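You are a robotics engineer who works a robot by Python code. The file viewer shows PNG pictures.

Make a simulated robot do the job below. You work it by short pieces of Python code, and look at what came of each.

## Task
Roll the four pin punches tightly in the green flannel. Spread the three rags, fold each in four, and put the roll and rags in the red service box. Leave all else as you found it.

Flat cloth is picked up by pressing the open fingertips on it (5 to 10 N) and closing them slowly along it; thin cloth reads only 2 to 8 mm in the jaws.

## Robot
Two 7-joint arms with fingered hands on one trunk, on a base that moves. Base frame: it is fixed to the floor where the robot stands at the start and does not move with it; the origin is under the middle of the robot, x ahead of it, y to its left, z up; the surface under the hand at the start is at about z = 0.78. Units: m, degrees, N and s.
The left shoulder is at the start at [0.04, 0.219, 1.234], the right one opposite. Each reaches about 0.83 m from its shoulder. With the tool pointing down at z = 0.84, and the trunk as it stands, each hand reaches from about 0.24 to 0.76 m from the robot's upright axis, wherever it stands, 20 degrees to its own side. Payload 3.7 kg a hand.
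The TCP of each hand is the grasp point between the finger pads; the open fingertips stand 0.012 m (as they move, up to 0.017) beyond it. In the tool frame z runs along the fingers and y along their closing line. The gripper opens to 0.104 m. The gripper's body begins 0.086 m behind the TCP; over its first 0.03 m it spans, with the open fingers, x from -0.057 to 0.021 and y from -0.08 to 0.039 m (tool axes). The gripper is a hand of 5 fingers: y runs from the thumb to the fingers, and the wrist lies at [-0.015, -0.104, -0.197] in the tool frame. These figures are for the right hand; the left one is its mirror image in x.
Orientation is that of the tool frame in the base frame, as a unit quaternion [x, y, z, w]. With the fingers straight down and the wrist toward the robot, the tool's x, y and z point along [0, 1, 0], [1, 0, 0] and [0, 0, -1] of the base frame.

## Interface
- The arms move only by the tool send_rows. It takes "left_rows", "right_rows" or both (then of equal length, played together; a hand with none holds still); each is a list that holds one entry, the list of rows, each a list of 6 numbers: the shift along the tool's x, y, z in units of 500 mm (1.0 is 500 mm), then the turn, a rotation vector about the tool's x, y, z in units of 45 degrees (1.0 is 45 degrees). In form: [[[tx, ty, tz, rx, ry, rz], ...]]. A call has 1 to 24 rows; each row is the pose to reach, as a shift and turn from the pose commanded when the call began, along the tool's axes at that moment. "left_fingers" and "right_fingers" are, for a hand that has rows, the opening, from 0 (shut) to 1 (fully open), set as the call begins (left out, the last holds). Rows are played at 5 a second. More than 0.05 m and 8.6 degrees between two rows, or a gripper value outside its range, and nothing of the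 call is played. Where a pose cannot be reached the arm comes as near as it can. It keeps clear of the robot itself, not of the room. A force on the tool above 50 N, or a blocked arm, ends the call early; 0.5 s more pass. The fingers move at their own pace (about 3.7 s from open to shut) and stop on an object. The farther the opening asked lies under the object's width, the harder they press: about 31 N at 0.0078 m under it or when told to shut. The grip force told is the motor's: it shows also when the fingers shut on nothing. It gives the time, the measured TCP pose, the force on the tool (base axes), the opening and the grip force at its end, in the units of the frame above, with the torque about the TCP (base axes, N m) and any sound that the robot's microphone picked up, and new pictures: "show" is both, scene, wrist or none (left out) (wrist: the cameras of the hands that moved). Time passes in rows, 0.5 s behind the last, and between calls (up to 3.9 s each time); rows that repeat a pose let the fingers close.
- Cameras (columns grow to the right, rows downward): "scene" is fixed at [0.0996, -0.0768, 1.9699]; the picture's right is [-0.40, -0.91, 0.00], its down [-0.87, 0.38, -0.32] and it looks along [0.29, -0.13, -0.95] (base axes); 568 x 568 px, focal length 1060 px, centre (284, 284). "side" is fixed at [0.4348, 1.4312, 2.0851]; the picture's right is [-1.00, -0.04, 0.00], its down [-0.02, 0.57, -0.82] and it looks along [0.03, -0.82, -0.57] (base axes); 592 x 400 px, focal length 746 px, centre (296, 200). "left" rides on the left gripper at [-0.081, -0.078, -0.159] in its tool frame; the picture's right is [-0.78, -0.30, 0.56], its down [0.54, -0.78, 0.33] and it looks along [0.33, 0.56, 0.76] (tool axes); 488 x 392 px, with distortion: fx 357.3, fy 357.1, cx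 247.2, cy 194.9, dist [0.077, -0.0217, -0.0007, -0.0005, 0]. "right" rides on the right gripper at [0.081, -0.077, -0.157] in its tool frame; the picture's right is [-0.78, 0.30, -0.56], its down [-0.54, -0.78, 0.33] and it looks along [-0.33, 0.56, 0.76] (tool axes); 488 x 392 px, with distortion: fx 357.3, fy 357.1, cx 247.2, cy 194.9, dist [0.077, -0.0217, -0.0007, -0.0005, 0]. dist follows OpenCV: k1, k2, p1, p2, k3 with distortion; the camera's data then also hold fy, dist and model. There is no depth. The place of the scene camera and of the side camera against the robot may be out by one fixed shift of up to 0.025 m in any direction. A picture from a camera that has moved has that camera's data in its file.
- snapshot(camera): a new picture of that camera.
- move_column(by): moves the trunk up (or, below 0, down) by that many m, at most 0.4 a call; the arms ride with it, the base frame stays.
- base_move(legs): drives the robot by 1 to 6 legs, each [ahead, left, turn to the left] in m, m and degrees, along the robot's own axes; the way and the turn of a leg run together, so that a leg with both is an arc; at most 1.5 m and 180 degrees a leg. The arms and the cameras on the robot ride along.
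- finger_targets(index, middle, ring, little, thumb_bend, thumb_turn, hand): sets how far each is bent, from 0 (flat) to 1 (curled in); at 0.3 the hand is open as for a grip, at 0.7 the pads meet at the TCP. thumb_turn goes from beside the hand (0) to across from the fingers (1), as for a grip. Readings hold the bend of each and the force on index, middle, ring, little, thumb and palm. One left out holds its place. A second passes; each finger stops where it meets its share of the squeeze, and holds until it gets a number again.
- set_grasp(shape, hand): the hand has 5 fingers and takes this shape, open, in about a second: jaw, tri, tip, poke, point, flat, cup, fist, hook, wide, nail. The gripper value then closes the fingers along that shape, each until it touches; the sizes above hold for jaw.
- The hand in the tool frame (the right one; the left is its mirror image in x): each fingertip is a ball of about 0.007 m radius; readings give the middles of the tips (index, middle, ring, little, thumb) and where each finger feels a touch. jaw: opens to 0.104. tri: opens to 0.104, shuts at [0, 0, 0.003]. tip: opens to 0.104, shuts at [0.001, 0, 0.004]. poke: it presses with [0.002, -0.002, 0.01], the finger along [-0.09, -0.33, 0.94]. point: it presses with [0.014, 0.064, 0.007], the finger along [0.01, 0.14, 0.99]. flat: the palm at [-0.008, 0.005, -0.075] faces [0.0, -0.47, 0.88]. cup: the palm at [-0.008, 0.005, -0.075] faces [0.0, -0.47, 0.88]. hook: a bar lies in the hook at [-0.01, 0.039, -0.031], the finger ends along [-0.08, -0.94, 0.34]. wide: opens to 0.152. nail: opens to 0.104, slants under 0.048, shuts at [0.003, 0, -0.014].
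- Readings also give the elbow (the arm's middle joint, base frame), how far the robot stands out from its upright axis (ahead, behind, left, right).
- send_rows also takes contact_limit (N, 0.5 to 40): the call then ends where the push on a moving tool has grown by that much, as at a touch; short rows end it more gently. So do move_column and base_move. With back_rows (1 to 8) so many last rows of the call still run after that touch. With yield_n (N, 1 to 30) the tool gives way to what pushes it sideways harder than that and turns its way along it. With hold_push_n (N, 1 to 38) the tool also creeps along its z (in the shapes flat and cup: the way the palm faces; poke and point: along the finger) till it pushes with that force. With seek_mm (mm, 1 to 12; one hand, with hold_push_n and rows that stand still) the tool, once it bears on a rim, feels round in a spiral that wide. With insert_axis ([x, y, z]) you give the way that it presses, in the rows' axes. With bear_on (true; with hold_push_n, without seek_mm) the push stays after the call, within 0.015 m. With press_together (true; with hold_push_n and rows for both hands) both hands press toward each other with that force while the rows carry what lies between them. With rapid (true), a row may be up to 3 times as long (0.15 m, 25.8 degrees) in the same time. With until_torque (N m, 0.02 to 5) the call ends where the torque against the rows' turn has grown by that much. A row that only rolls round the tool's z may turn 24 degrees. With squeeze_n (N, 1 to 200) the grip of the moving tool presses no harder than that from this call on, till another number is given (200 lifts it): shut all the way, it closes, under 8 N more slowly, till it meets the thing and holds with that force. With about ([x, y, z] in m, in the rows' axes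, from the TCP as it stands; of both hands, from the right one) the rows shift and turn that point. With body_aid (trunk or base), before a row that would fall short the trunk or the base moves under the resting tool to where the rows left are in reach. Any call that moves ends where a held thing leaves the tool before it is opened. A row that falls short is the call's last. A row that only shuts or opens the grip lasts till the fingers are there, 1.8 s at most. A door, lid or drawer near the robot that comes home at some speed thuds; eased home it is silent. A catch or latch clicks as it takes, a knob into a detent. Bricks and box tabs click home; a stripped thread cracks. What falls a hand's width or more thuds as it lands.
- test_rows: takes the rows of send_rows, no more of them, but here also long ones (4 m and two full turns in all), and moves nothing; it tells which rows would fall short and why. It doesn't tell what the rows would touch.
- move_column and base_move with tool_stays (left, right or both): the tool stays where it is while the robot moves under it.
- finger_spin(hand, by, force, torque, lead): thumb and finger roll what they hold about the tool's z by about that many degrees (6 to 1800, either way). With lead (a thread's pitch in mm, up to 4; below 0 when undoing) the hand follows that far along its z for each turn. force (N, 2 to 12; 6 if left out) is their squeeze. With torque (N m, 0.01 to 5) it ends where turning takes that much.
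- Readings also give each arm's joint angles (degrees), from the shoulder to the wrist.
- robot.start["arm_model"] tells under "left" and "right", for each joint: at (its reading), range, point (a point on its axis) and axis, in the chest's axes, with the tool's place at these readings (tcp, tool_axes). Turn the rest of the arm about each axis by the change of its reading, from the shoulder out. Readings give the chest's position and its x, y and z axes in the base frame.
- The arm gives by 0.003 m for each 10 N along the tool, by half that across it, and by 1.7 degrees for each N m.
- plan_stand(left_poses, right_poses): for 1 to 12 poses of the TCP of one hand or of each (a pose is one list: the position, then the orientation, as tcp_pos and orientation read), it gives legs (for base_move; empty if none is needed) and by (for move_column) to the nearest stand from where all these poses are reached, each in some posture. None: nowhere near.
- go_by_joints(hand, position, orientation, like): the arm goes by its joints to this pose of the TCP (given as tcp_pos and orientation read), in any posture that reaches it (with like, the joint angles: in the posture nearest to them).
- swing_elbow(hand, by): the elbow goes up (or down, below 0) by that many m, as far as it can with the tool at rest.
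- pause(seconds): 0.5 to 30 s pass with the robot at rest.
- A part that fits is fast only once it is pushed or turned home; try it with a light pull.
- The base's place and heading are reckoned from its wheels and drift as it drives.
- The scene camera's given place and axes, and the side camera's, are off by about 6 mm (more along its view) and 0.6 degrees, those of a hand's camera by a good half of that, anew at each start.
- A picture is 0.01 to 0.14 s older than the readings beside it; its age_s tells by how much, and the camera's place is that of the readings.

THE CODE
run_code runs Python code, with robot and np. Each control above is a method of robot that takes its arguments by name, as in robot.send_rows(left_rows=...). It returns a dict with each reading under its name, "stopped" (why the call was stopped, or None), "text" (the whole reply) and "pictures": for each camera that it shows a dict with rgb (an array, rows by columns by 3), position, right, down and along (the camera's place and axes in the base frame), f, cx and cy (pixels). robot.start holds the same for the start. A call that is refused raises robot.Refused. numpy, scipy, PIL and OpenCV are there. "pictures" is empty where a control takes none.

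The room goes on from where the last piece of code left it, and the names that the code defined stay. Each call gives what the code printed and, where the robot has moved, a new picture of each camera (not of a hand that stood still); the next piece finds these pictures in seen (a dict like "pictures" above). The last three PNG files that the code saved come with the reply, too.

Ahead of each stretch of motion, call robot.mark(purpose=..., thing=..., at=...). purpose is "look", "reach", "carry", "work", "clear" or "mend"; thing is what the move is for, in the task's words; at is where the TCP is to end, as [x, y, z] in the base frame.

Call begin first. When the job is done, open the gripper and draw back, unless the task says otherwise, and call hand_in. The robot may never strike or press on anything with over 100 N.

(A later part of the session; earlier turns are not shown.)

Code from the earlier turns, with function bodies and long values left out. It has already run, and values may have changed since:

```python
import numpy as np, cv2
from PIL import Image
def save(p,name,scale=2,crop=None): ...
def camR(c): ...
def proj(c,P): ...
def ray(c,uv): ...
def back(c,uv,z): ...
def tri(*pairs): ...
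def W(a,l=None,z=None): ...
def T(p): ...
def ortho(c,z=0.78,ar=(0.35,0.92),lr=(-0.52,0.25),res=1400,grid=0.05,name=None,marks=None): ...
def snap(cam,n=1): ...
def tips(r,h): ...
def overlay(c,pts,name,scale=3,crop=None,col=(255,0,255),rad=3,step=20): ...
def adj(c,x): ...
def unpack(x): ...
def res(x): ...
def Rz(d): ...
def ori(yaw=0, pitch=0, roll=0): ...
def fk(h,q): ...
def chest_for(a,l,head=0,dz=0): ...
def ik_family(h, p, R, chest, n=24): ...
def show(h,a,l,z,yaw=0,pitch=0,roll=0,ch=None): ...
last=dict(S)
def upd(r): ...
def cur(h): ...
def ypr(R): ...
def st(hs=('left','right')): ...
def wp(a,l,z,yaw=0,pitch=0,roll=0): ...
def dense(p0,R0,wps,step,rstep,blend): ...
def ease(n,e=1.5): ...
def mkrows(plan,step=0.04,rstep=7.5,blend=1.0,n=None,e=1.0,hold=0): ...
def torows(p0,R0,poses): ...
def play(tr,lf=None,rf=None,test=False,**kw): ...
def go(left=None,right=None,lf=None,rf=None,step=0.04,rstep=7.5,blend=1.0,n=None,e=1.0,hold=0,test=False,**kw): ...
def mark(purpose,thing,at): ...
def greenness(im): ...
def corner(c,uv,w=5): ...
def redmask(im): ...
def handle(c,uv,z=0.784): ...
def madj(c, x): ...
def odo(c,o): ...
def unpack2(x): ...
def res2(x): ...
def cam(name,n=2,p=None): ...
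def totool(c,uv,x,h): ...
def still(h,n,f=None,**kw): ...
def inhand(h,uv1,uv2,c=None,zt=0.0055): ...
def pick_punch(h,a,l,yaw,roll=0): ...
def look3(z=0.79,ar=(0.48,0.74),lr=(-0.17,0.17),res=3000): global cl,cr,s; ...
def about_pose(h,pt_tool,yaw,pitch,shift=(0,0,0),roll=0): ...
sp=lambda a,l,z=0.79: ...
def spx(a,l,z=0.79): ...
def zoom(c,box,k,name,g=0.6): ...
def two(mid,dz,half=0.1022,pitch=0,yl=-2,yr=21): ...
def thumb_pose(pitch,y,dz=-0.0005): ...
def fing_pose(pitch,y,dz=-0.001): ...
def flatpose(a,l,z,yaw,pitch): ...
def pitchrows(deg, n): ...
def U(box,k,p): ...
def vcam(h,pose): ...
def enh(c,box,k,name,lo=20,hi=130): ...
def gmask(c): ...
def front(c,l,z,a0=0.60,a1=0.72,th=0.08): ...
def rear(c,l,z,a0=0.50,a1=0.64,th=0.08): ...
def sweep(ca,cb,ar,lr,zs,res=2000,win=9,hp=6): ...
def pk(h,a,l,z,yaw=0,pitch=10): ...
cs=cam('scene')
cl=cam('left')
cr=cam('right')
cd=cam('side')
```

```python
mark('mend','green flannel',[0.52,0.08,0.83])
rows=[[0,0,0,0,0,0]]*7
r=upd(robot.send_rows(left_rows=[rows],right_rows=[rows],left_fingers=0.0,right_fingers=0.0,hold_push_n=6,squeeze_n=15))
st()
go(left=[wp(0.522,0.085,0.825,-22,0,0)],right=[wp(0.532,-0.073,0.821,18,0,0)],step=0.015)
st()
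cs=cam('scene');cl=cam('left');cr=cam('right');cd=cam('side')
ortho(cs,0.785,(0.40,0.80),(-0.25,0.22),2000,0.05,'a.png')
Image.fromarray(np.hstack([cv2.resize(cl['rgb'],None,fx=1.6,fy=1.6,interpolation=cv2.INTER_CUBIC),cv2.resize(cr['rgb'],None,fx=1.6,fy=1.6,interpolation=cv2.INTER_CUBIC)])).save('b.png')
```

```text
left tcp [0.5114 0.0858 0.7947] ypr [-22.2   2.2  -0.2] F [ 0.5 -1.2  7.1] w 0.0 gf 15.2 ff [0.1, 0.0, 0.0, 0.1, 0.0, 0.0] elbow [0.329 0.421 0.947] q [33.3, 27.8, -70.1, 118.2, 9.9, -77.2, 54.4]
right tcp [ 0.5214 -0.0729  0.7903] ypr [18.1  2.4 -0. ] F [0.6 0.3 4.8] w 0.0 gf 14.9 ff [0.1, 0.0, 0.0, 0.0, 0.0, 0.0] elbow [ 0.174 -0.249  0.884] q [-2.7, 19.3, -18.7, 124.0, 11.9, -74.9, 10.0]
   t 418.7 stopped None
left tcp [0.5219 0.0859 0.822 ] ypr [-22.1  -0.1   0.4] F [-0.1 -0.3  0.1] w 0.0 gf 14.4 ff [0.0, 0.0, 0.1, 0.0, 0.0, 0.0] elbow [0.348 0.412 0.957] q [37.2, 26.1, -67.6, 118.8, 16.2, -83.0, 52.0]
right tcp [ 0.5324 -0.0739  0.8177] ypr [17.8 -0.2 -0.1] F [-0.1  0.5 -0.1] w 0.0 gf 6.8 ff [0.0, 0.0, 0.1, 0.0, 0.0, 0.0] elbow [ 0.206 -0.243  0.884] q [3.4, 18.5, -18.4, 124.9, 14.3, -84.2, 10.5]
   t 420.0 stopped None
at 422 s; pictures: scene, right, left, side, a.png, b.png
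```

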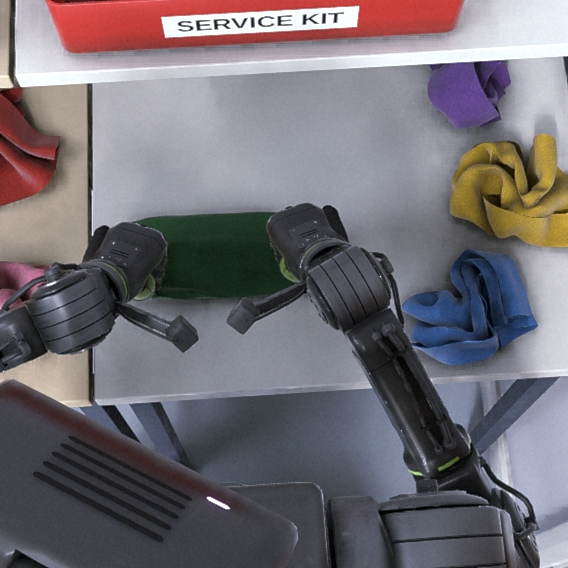

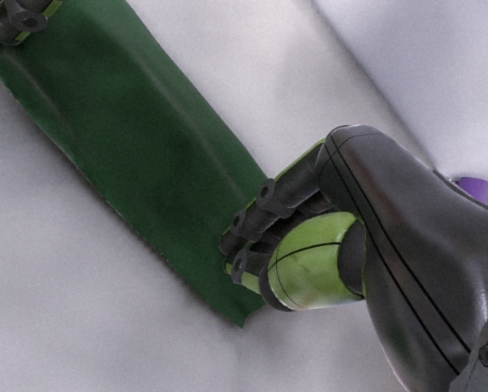

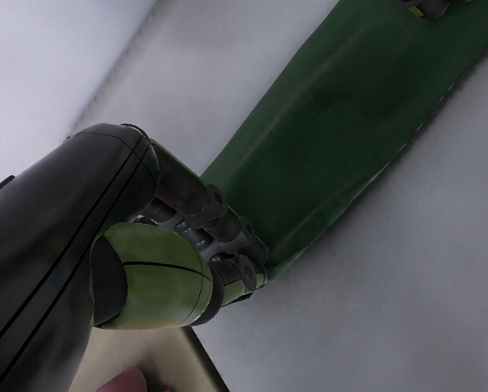

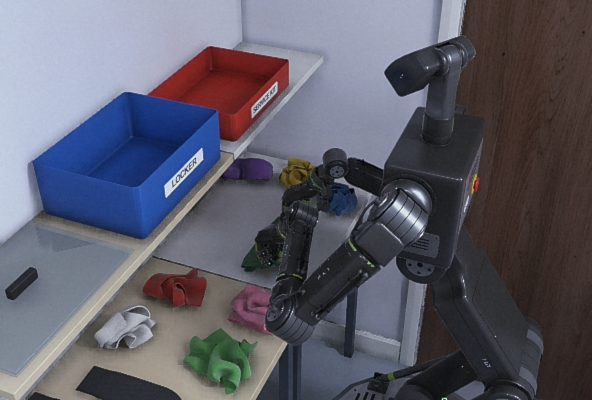

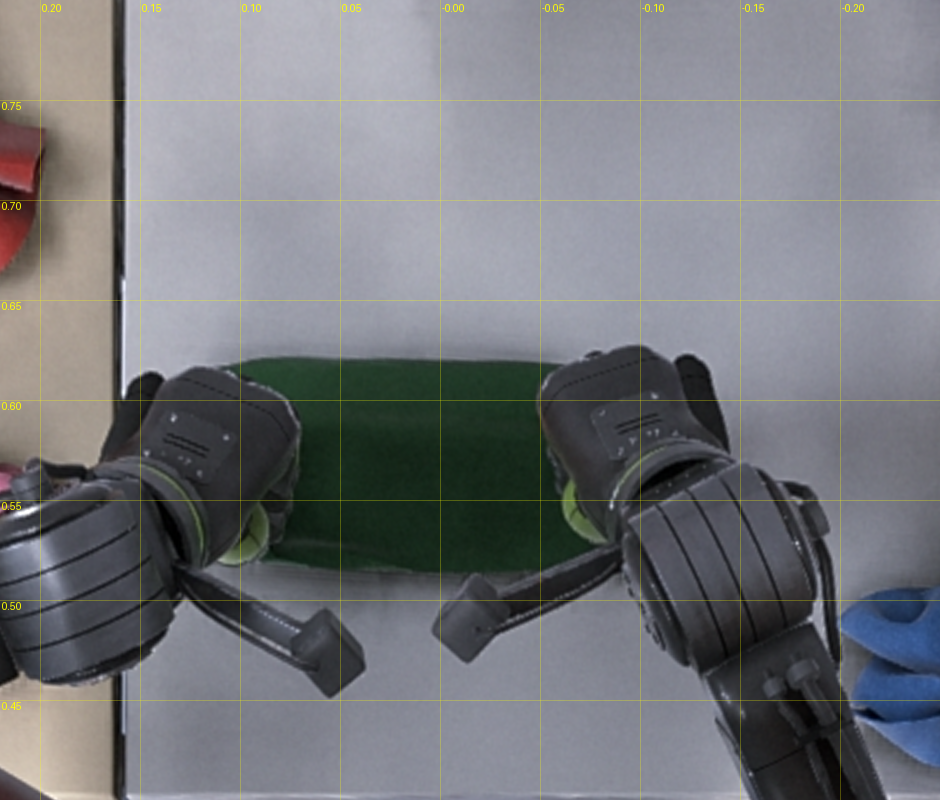

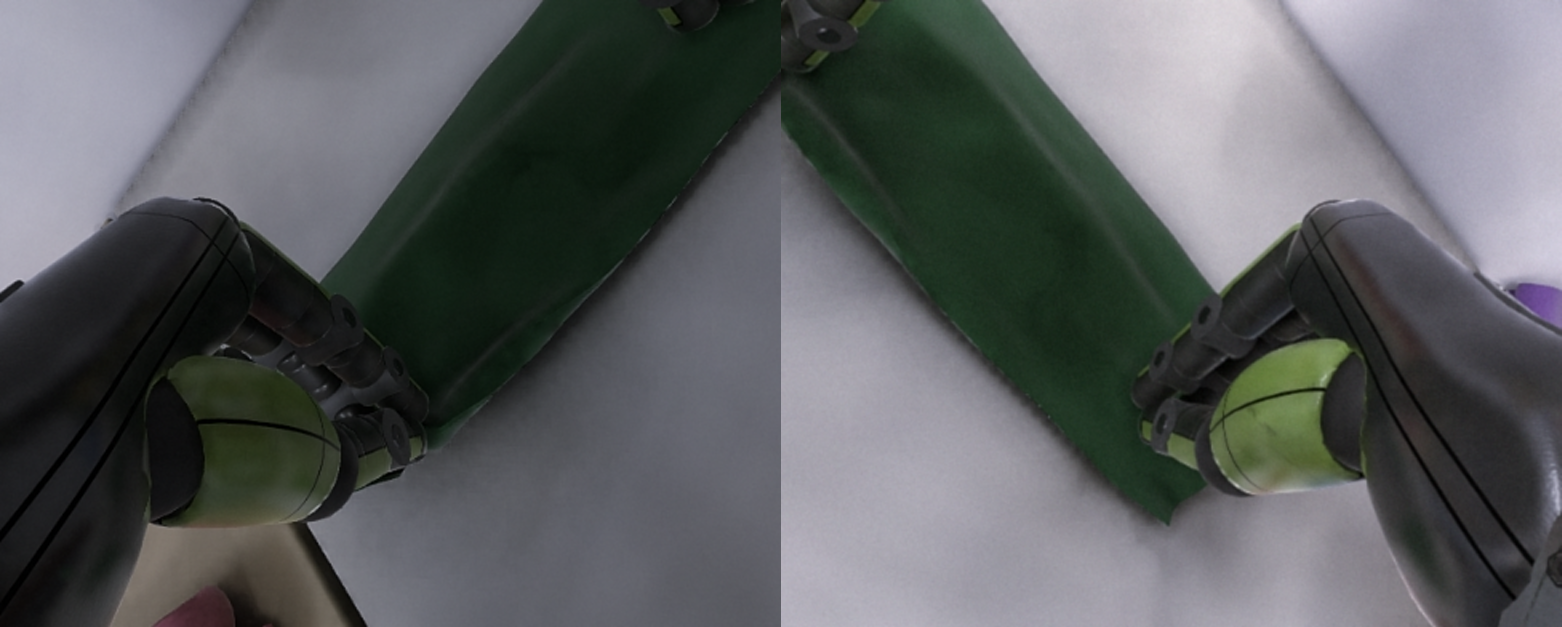

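```python
enh(cl,(170,130,400,340),4,'a.png',0,110)
enh(cr,(100,130,330,350),4,'b.png',0,110)
zoom(cd,(225,195,345,290),8,'c.png',0.55)
```

```text
at 422 s; pictures: a.png, b.png, c.png
```

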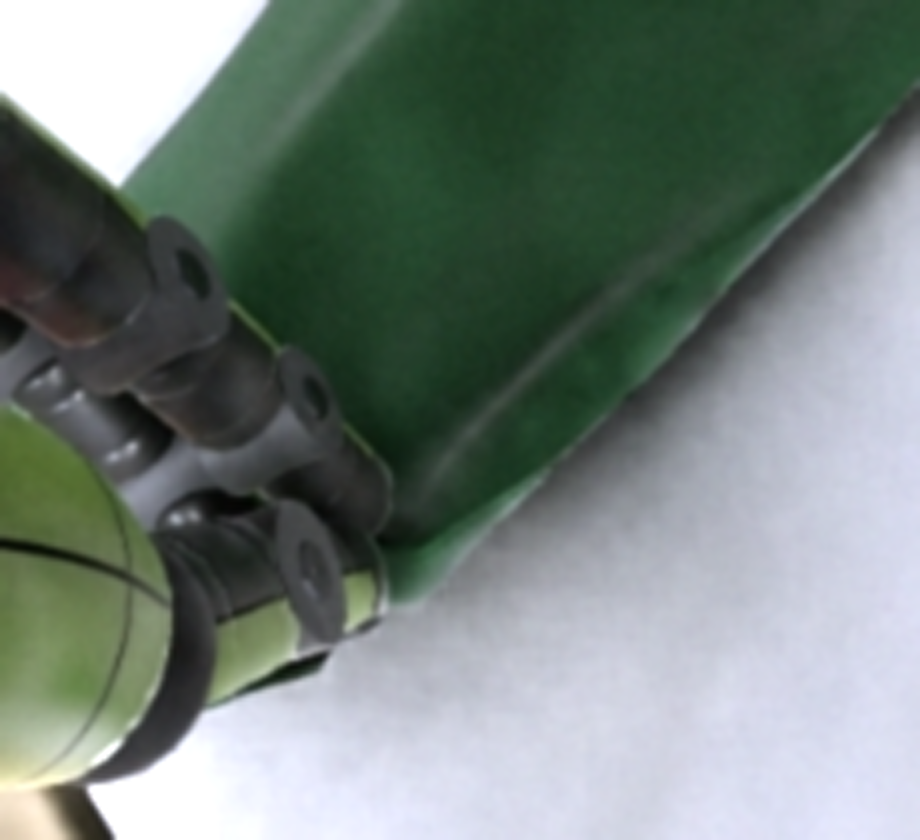

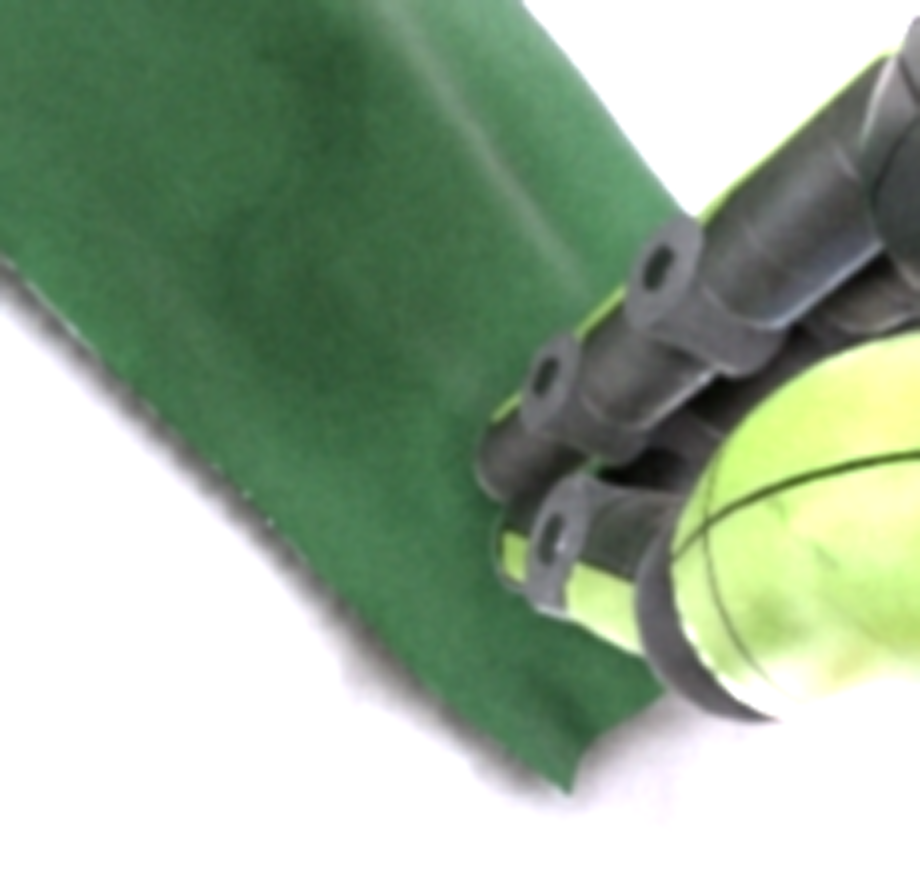

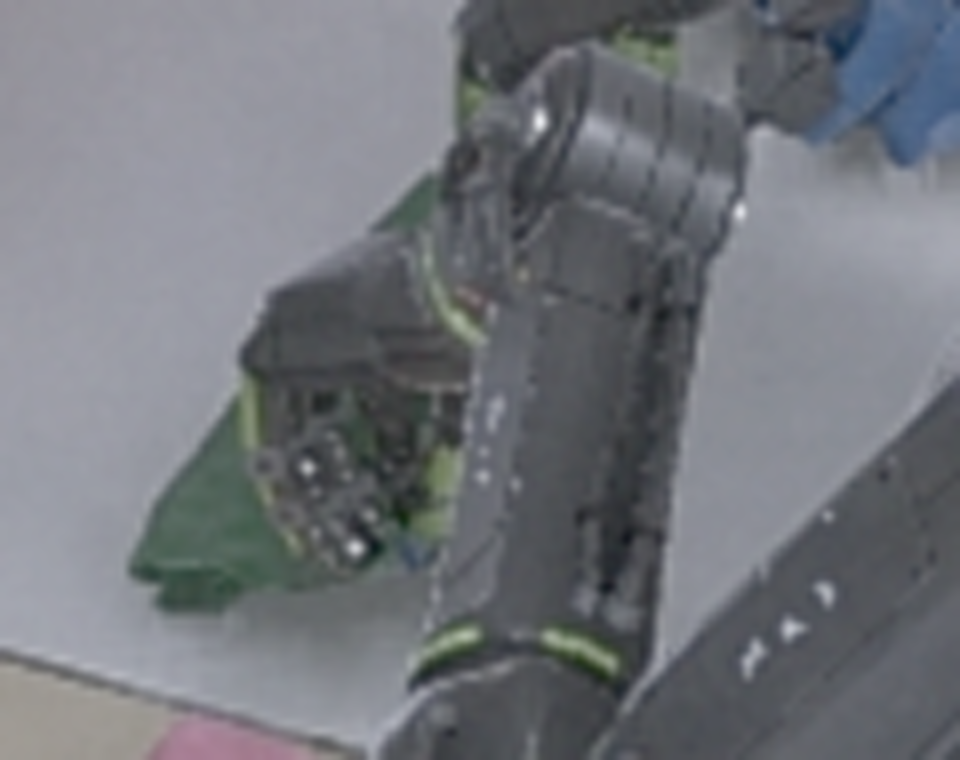

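```python
for uv in [(100+570/4,130+790/4),(100+450/4,130+700/4),(100+300/4,130+555/4),(100+150/4,130+405/4),(100+0,130+255/4),(100+660/4,130+695/4),(100+590/4,130+735/4)]:
    print([T(back(cr,uv,z)).round(4) for z in (0.780,0.785,0.79)])
ortho(cr,0.785,(0.46,0.66),(-0.17,0.05),4000,0.02,'a.png')
print(tips(last,'right'))
```

```text
[array([ 0.5207, -0.1165,  0.78  ]), array([ 0.5184, -0.1141,  0.785 ]), array([ 0.5161, -0.1117,  0.79  ])]
[array([ 0.5166, -0.092 ,  0.78  ]), array([ 0.5144, -0.0902,  0.785 ]), array([ 0.5122, -0.0885,  0.79  ])]
[array([ 0.5154, -0.0599,  0.78  ]), array([ 0.5132, -0.0589,  0.785 ]), array([ 0.511, -0.058,  0.79 ])]
[array([ 0.5149, -0.0289,  0.78  ]), array([ 0.5127, -0.0288,  0.785 ]), array([ 0.5105, -0.0286,  0.79  ])]
[array([0.5146, 0.0003, 0.78  ]), array([ 0.5124, -0.0003,  0.785 ]), array([ 0.5103, -0.0008,  0.79  ])]
[array([ 0.5437, -0.1211,  0.78  ]), array([ 0.5408, -0.1186,  0.785 ]), array([ 0.5379, -0.1161,  0.79  ])]
[array([ 0.5295, -0.1143,  0.78  ]), array([ 0.5269, -0.112 ,  0.785 ]), array([ 0.5244, -0.1097,  0.79  ])]
[[ 0.4768 -0.2465  0.8141]
 [ 0.475  -0.2662  0.8145]
 [ 0.4756 -0.2811  0.8164]
 [ 0.4773 -0.2961  0.8295]
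 [ 0.4691 -0.2543  0.8147]]
at 422 s; pictures: a.png
```

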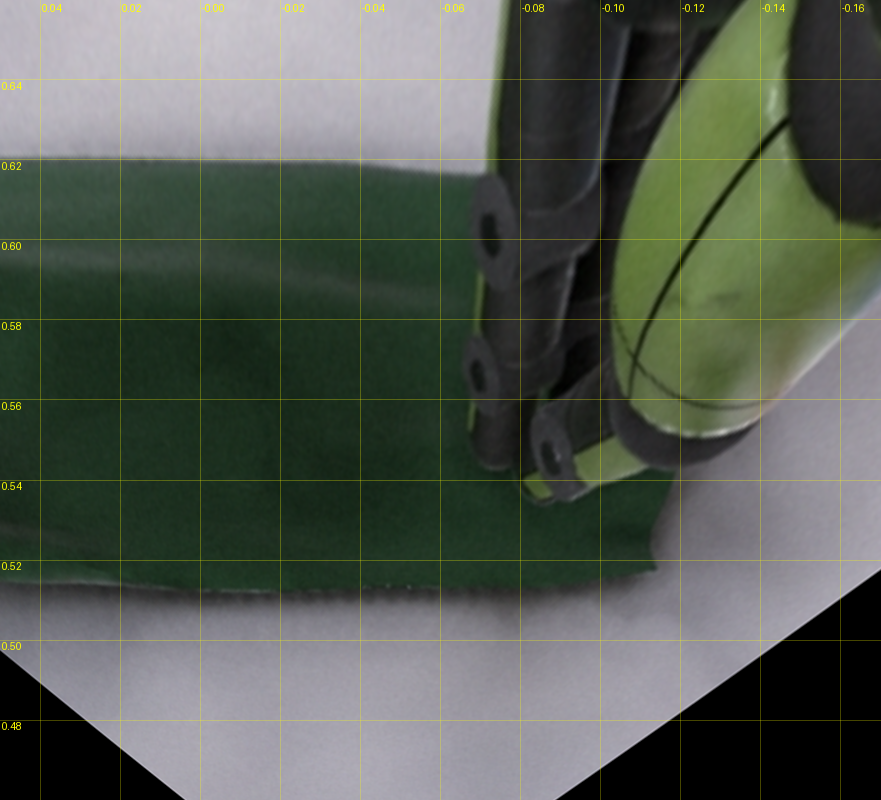

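```python
mark('mend','green flannel',[0.539,-0.08,0.79])
go(right=[wp(0.539,-0.080,0.800,15,0,0),wp(0.539,-0.080,0.7945,15,0,0)+(0.004,)],rf=0.22,step=0.008)
still('right',3,None,hold_push_n=6);st('right')
r=upd(robot.send_rows(right_rows=[[[0,0,0,0,0,0]]*7],right_fingers=0.0,hold_push_n=6,squeeze_n=15))
st('right')
go(right=[wp(0.542,-0.078,0.817,17,0,0)],step=0.015)
st()
cs=cam('scene');cl=cam('left');cr=cam('right');cd=cam('side')
enh(cl,(170,130,400,340),4,'a.png',0,110)
enh(cr,(100,130,330,350),4,'b.png',0,110)
```

```text
right tcp [ 0.5391 -0.0791  0.7914] ypr [15.1  0.2 -0.1] F [0.3 1.2 3.8] w 0.0237 gf 0.0 ff [0.1, 0.0, 0.0, 0.1, 0.1, 0.2] elbow [ 0.196 -0.241  0.882] q [1.3, 17.9, -18.3, 120.8, 11.6, -78.6, 11.5]
   t 423.7 stopped None
right tcp [ 0.5397 -0.0792  0.7928] ypr [15.   0.2 -0.2] F [1.  0.4 5.9] w 0.0 gf 15.1 ff [0.0, 0.0, 0.0, 0.0, 0.0, 0.1] elbow [ 0.196 -0.241  0.882] q [1.4, 17.9, -18.3, 121.0, 11.6, -78.7, 11.5]
   t 426.9 stopped None
left tcp [0.5218 0.0859 0.8217] ypr [-22.1  -0.1   0.4] F [-0.2 -0.4  0.2] w 0.0 gf 14.9 ff [0.0, 0.0, 0.0, 0.0, 0.0, 0.1] elbow [0.348 0.412 0.957] q [37.2, 26.1, -67.6, 118.8, 16.1, -82.9, 52.1]
right tcp [ 0.5413 -0.0788  0.8133] ypr [16.9 -0.2 -0. ] F [ 0.   0.4 -0.4] w 0.0 gf 15.5 ff [0.0, 0.1, 0.1, 0.0, 0.0, 0.0] elbow [ 0.21  -0.244  0.885] q [4.0, 18.5, -17.9, 123.0, 14.5, -83.0, 10.5]
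   t 427.8 stopped None
at 428 s; pictures: scene, right, side, a.png, b.png
```

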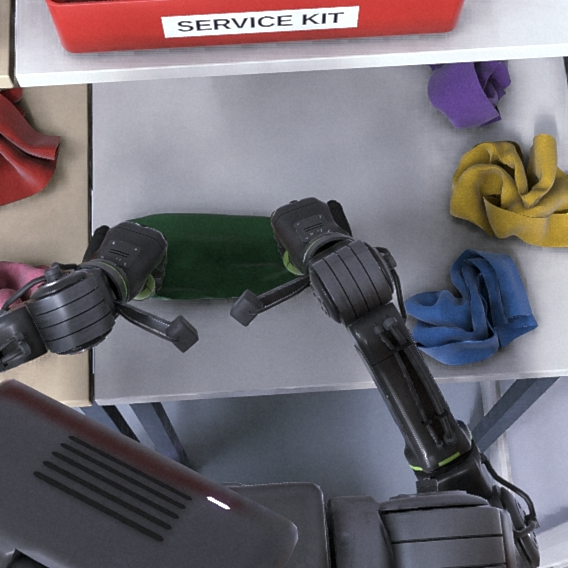

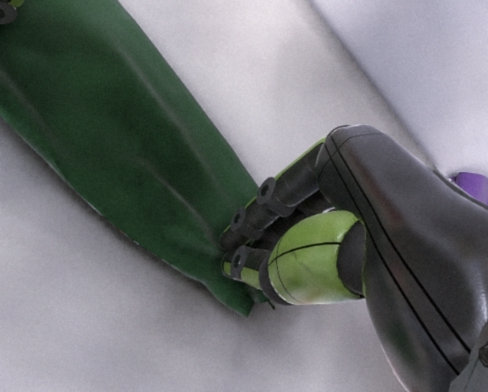

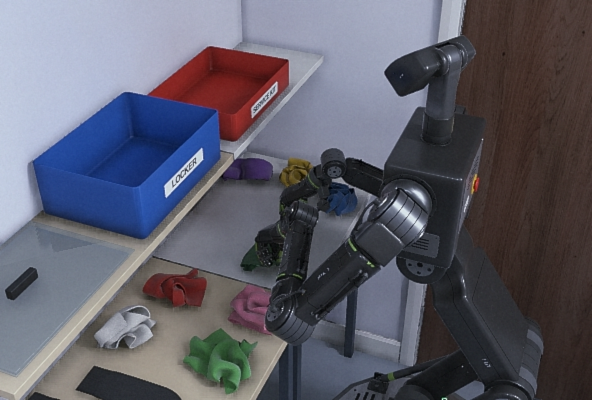

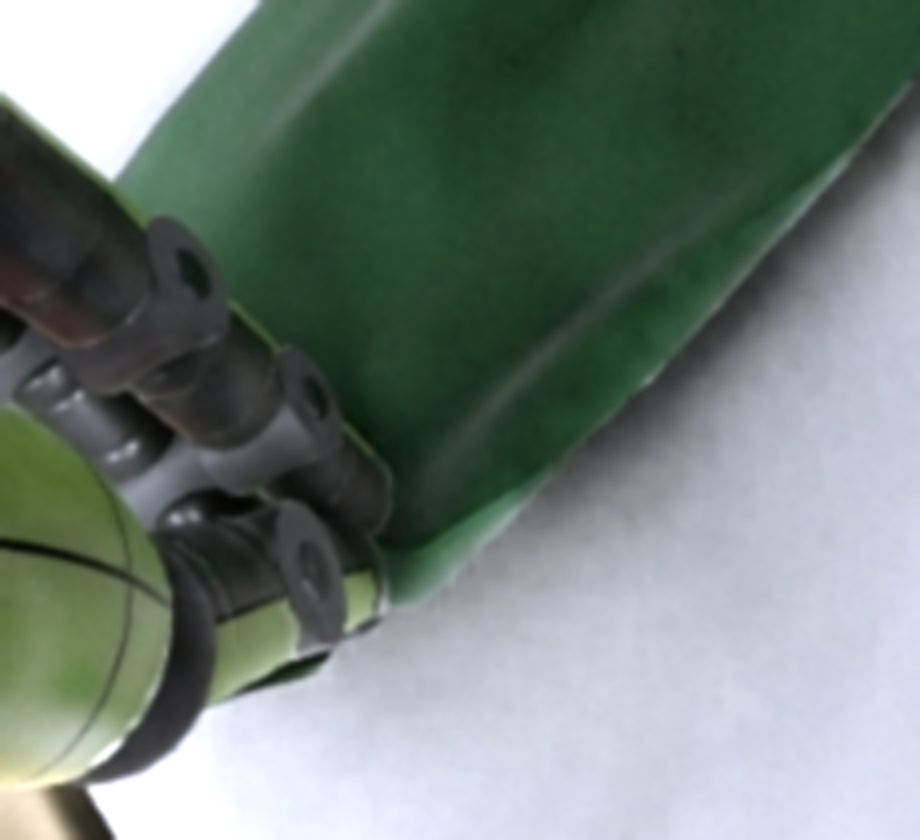

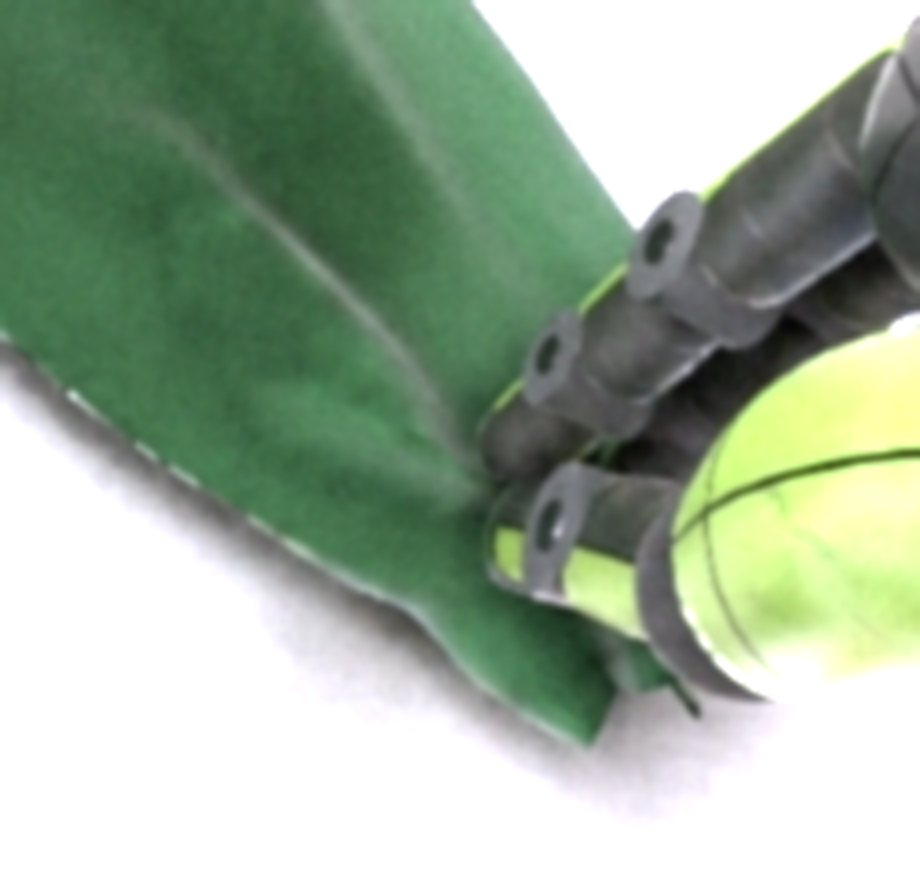

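```python
Lp=[wp(0.555,0.086,0.862,-22,-5,-2),wp(0.612,0.086,0.880,-22,-12,-5),wp(0.670,0.086,0.862,-22,-19,-7),wp(0.705,0.086,0.825,-22,-24,-8),wp(0.716,0.086,0.804,-22,-25,-8)]
Rp=[wp(0.570,-0.079,0.843,17,-5,2),wp(0.612,-0.079,0.856,17,-12,5),wp(0.655,-0.079,0.843,17,-19,7),wp(0.684,-0.079,0.818,17,-24,8),wp(0.694,-0.079,0.800,17,-25,8)]
for (pl,Rl),(pr,Rr) in zip(Lp,Rp):
    print(T(pl+Rl@np.array([-0.081,-0.078,-0.159])).round(3),T(pr+Rr@np.array([0.081,-0.077,-0.157])).round(3))
print(go(left=Lp,right=Rp,step=0.025,test=True))
```

```text
[0.468 0.04  1.03 ] [ 0.488 -0.025  1.009]
[0.548 0.04  1.058] [ 0.553 -0.027  1.032]
[0.629 0.037 1.046] [ 0.619 -0.026  1.025]
[0.681 0.033 1.011] [ 0.665 -0.024  1.002]
[0.695 0.032 0.99 ] [ 0.678 -0.023  0.984]
['every row is in reach', 'left fingertips at the last pose, as now bent (base frame): [[0.699, -0.174, 0.797], [0.708, -0.16, 0.796], [0.718, -0.146, 0.799], [0.734, -0.137, 0.808], [0.698, -0.164, 0.802]]', 'right fingertips at the last pose, as now bent (base frame): [[0.628, -0.306, 0.794], [0.624, -0.324, 0.793], [0.62, -0.341, 0.796], [0.626, -0.358, 0.805], [0.618, -0.313, 0.799]]']
None
at 428 s; pictures: scene, side
```

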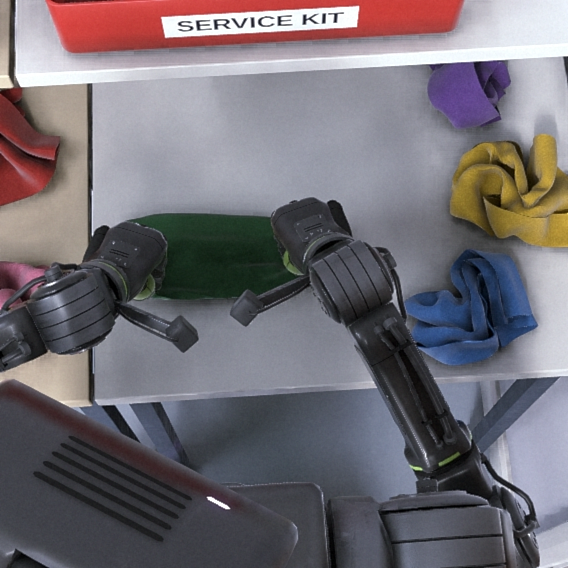

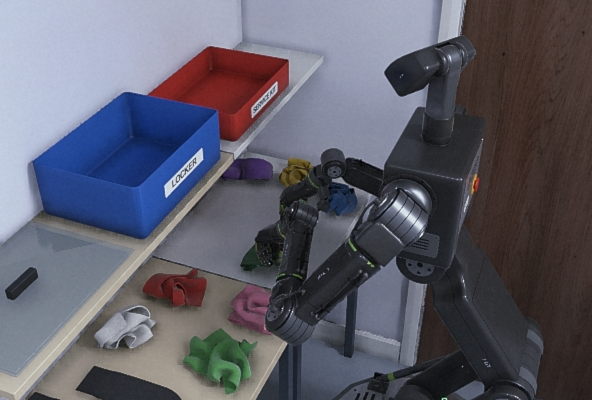

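```python
mark('mend','green flannel',[0.716,0.086,0.804])
Lp=[wp(0.555,0.086,0.855,-22,-4,-2),wp(0.612,0.086,0.868,-22,-10,-6),wp(0.670,0.086,0.850,-22,-16,-9),wp(0.703,0.086,0.822,-22,-22,-10),wp(0.716,0.086,0.805,-22,-24,-10)]
Rp=[wp(0.570,-0.079,0.841,17,-4,2),wp(0.612,-0.079,0.853,17,-10,6),wp(0.655,-0.079,0.840,17,-16,9),wp(0.684,-0.079,0.817,17,-22,10),wp(0.694,-0.079,0.801,17,-24,10)]
go(left=Lp,right=Rp,step=0.02)
st()
cs=cam('scene');cl=cam('left');cr=cam('right');cd=cam('side')
ortho(cs,0.785,(0.40,0.80),(-0.25,0.22),2000,0.05,'a.png')
Image.fromarray(np.hstack([cv2.resize(cl['rgb'],None,fx=1.6,fy=1.6,interpolation=cv2.INTER_CUBIC),cv2.resize(cr['rgb'],None,fx=1.6,fy=1.6,interpolation=cv2.INTER_CUBIC)])).save('b.png')
zoom(cd,(170,185,320,300),7,'c.png',0.55)
```

```text
left tcp [0.7166 0.086  0.8039] ypr [-22.1 -24.1 -10.3] F [-0.3 -0.5  0.6] w 0.0 gf 14.9 ff [0.0, 0.0, 0.1, 0.0, 0.1, 0.0] elbow [0.455 0.27  1.054] q [63.3, -0.8, -54.8, 36.2, 53.4, -72.5, 11.2]
right tcp [ 0.6938 -0.0786  0.8006] ypr [ 17.4 -23.9  10.2] F [ 0.   0.8 -0.1] w 0.0 gf 14.4 ff [0.0, 0.0, 0.0, 0.1, 0.0, 0.0] elbow [ 0.406 -0.202  0.981] q [45.7, 11.2, -24.3, 61.5, 33.7, -87.8, 4.3]
   t 431.3 stopped None
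at 431 s; pictures: scene, right, left, side, a.png, b.png, c.png
```

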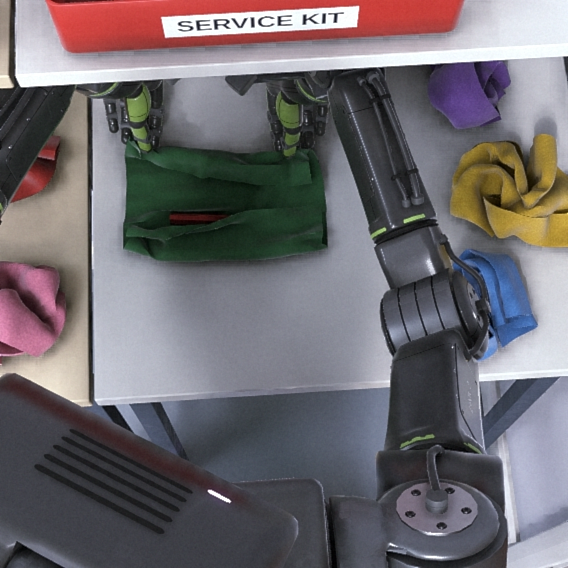

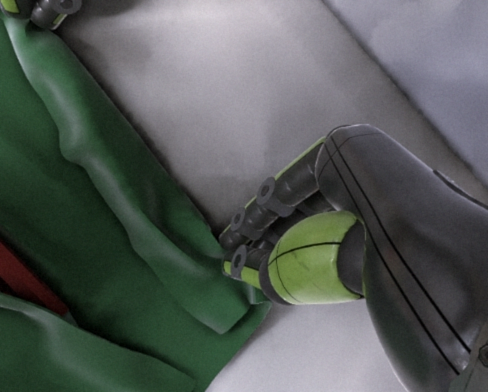

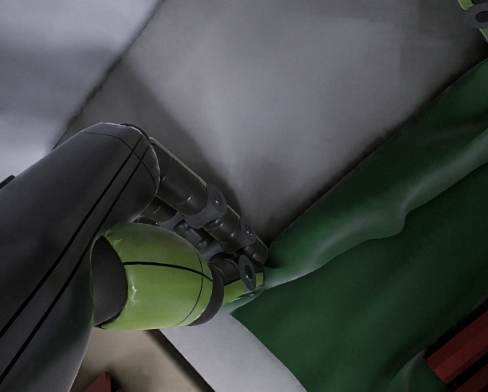

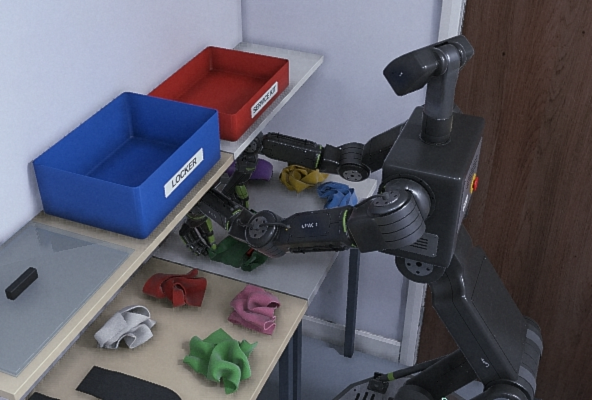

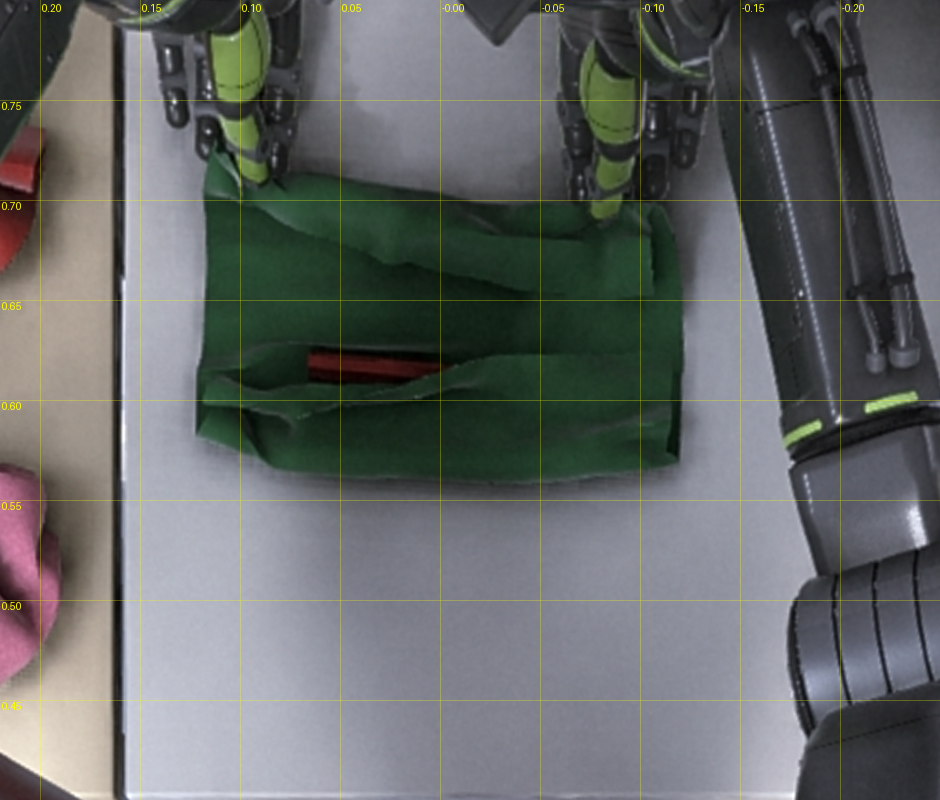

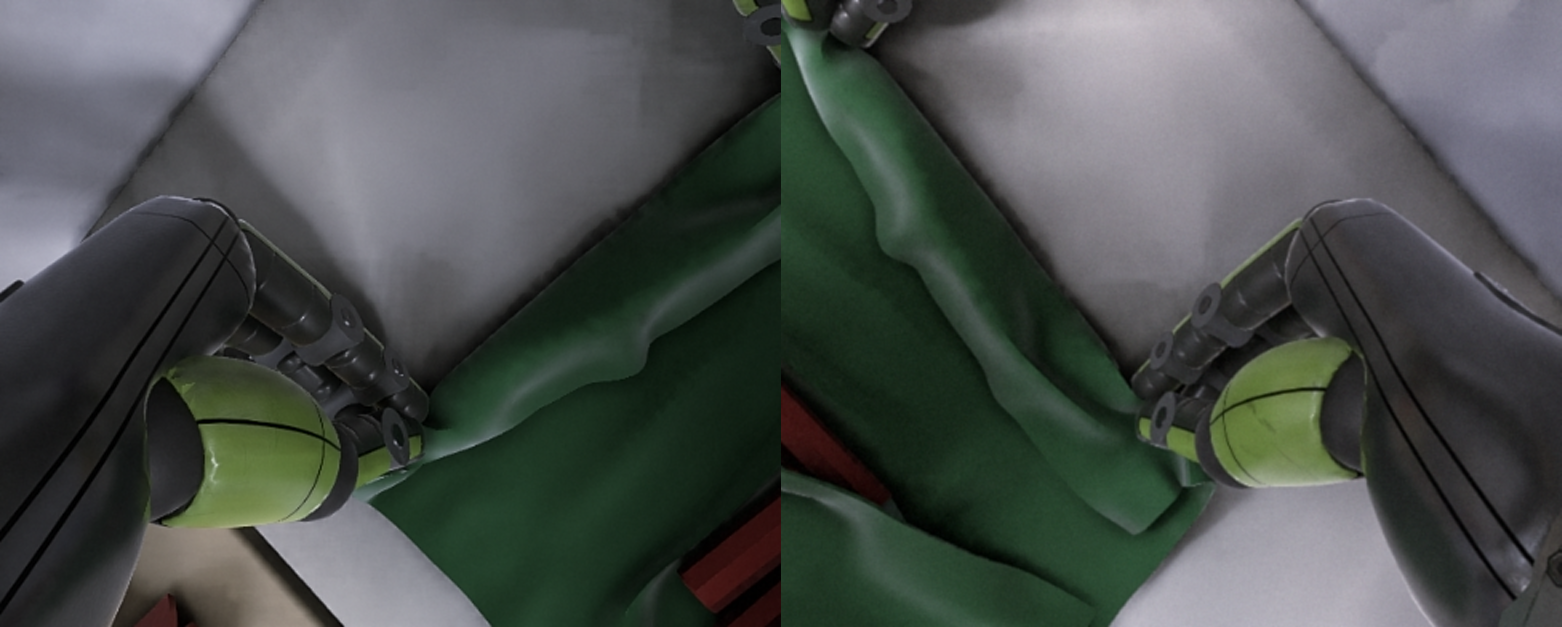

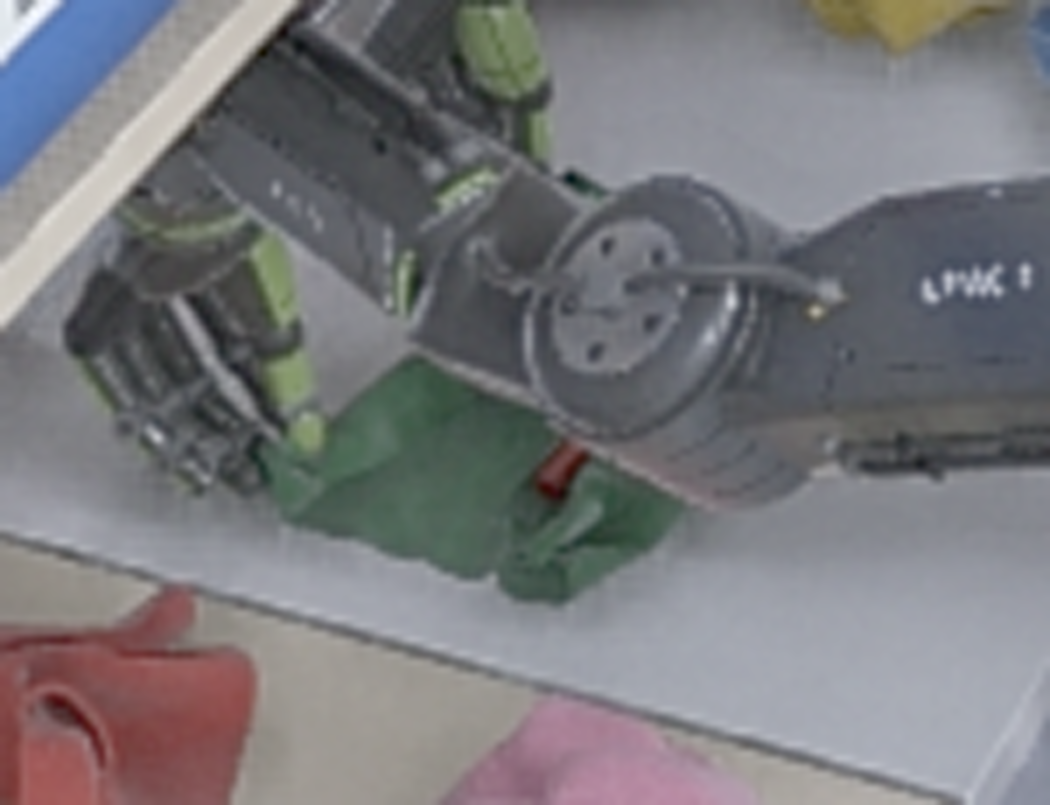

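```python
mark('clear','green flannel',[0.718,0.088,0.83])
still(['left','right'],3,0.15)
go(left=[wp(0.720,0.088,0.828,-21,-21,-9)],right=[wp(0.698,-0.082,0.826,16,-21,9)],step=0.015)
mark('reach','green flannel',[0.61,0.103,0.845])
go(left=[wp(0.67,0.097,0.848,-14,-8,-4),wp(0.61,0.103,0.845,-8,3,0)],right=[wp(0.66,-0.095,0.846,12,-8,4),wp(0.61,-0.103,0.843,8,3,0)],lf=0.34,rf=0.34,step=0.03)
st()
cs=cam('scene');cl=cam('left');cr=cam('right');cd=cam('side')
ortho(cs,0.785,(0.40,0.80),(-0.25,0.22),2000,0.05,'a.png')
Image.fromarray(np.hstack([cv2.resize(cl['rgb'],None,fx=1.6,fy=1.6,interpolation=cv2.INTER_CUBIC),cv2.resize(cr['rgb'],None,fx=1.6,fy=1.6,interpolation=cv2.INTER_CUBIC)])).save('b.png')
zoom(cd,(170,185,320,300),7,'c.png',0.55)
```

```text
left tcp [0.6106 0.1028 0.8453] ypr [-8.   3.   0.2] F [-0.1 -0.4  0.1] w 0.0364 gf 0.0 ff [0.0, 0.1, 0.0, 0.0, 0.0, 0.1] elbow [0.38  0.396 0.977] q [44.0, 22.6, -64.0, 107.2, 15.7, -83.8, 58.4]
right tcp [ 0.6107 -0.1028  0.844 ] ypr [7.9 2.7 0.2] F [0.2 0.3 0.2] w 0.0351 gf 0.1 ff [0.1, 0.1, 0.0, 0.1, 0.0, 0.0] elbow [ 0.271 -0.269  0.911] q [16.6, 23.8, -21.7, 115.0, 16.1, -82.0, 22.3]
   t 435.6 stopped None
at 436 s; pictures: scene, right, left, side, a.png, b.png, c.png
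```

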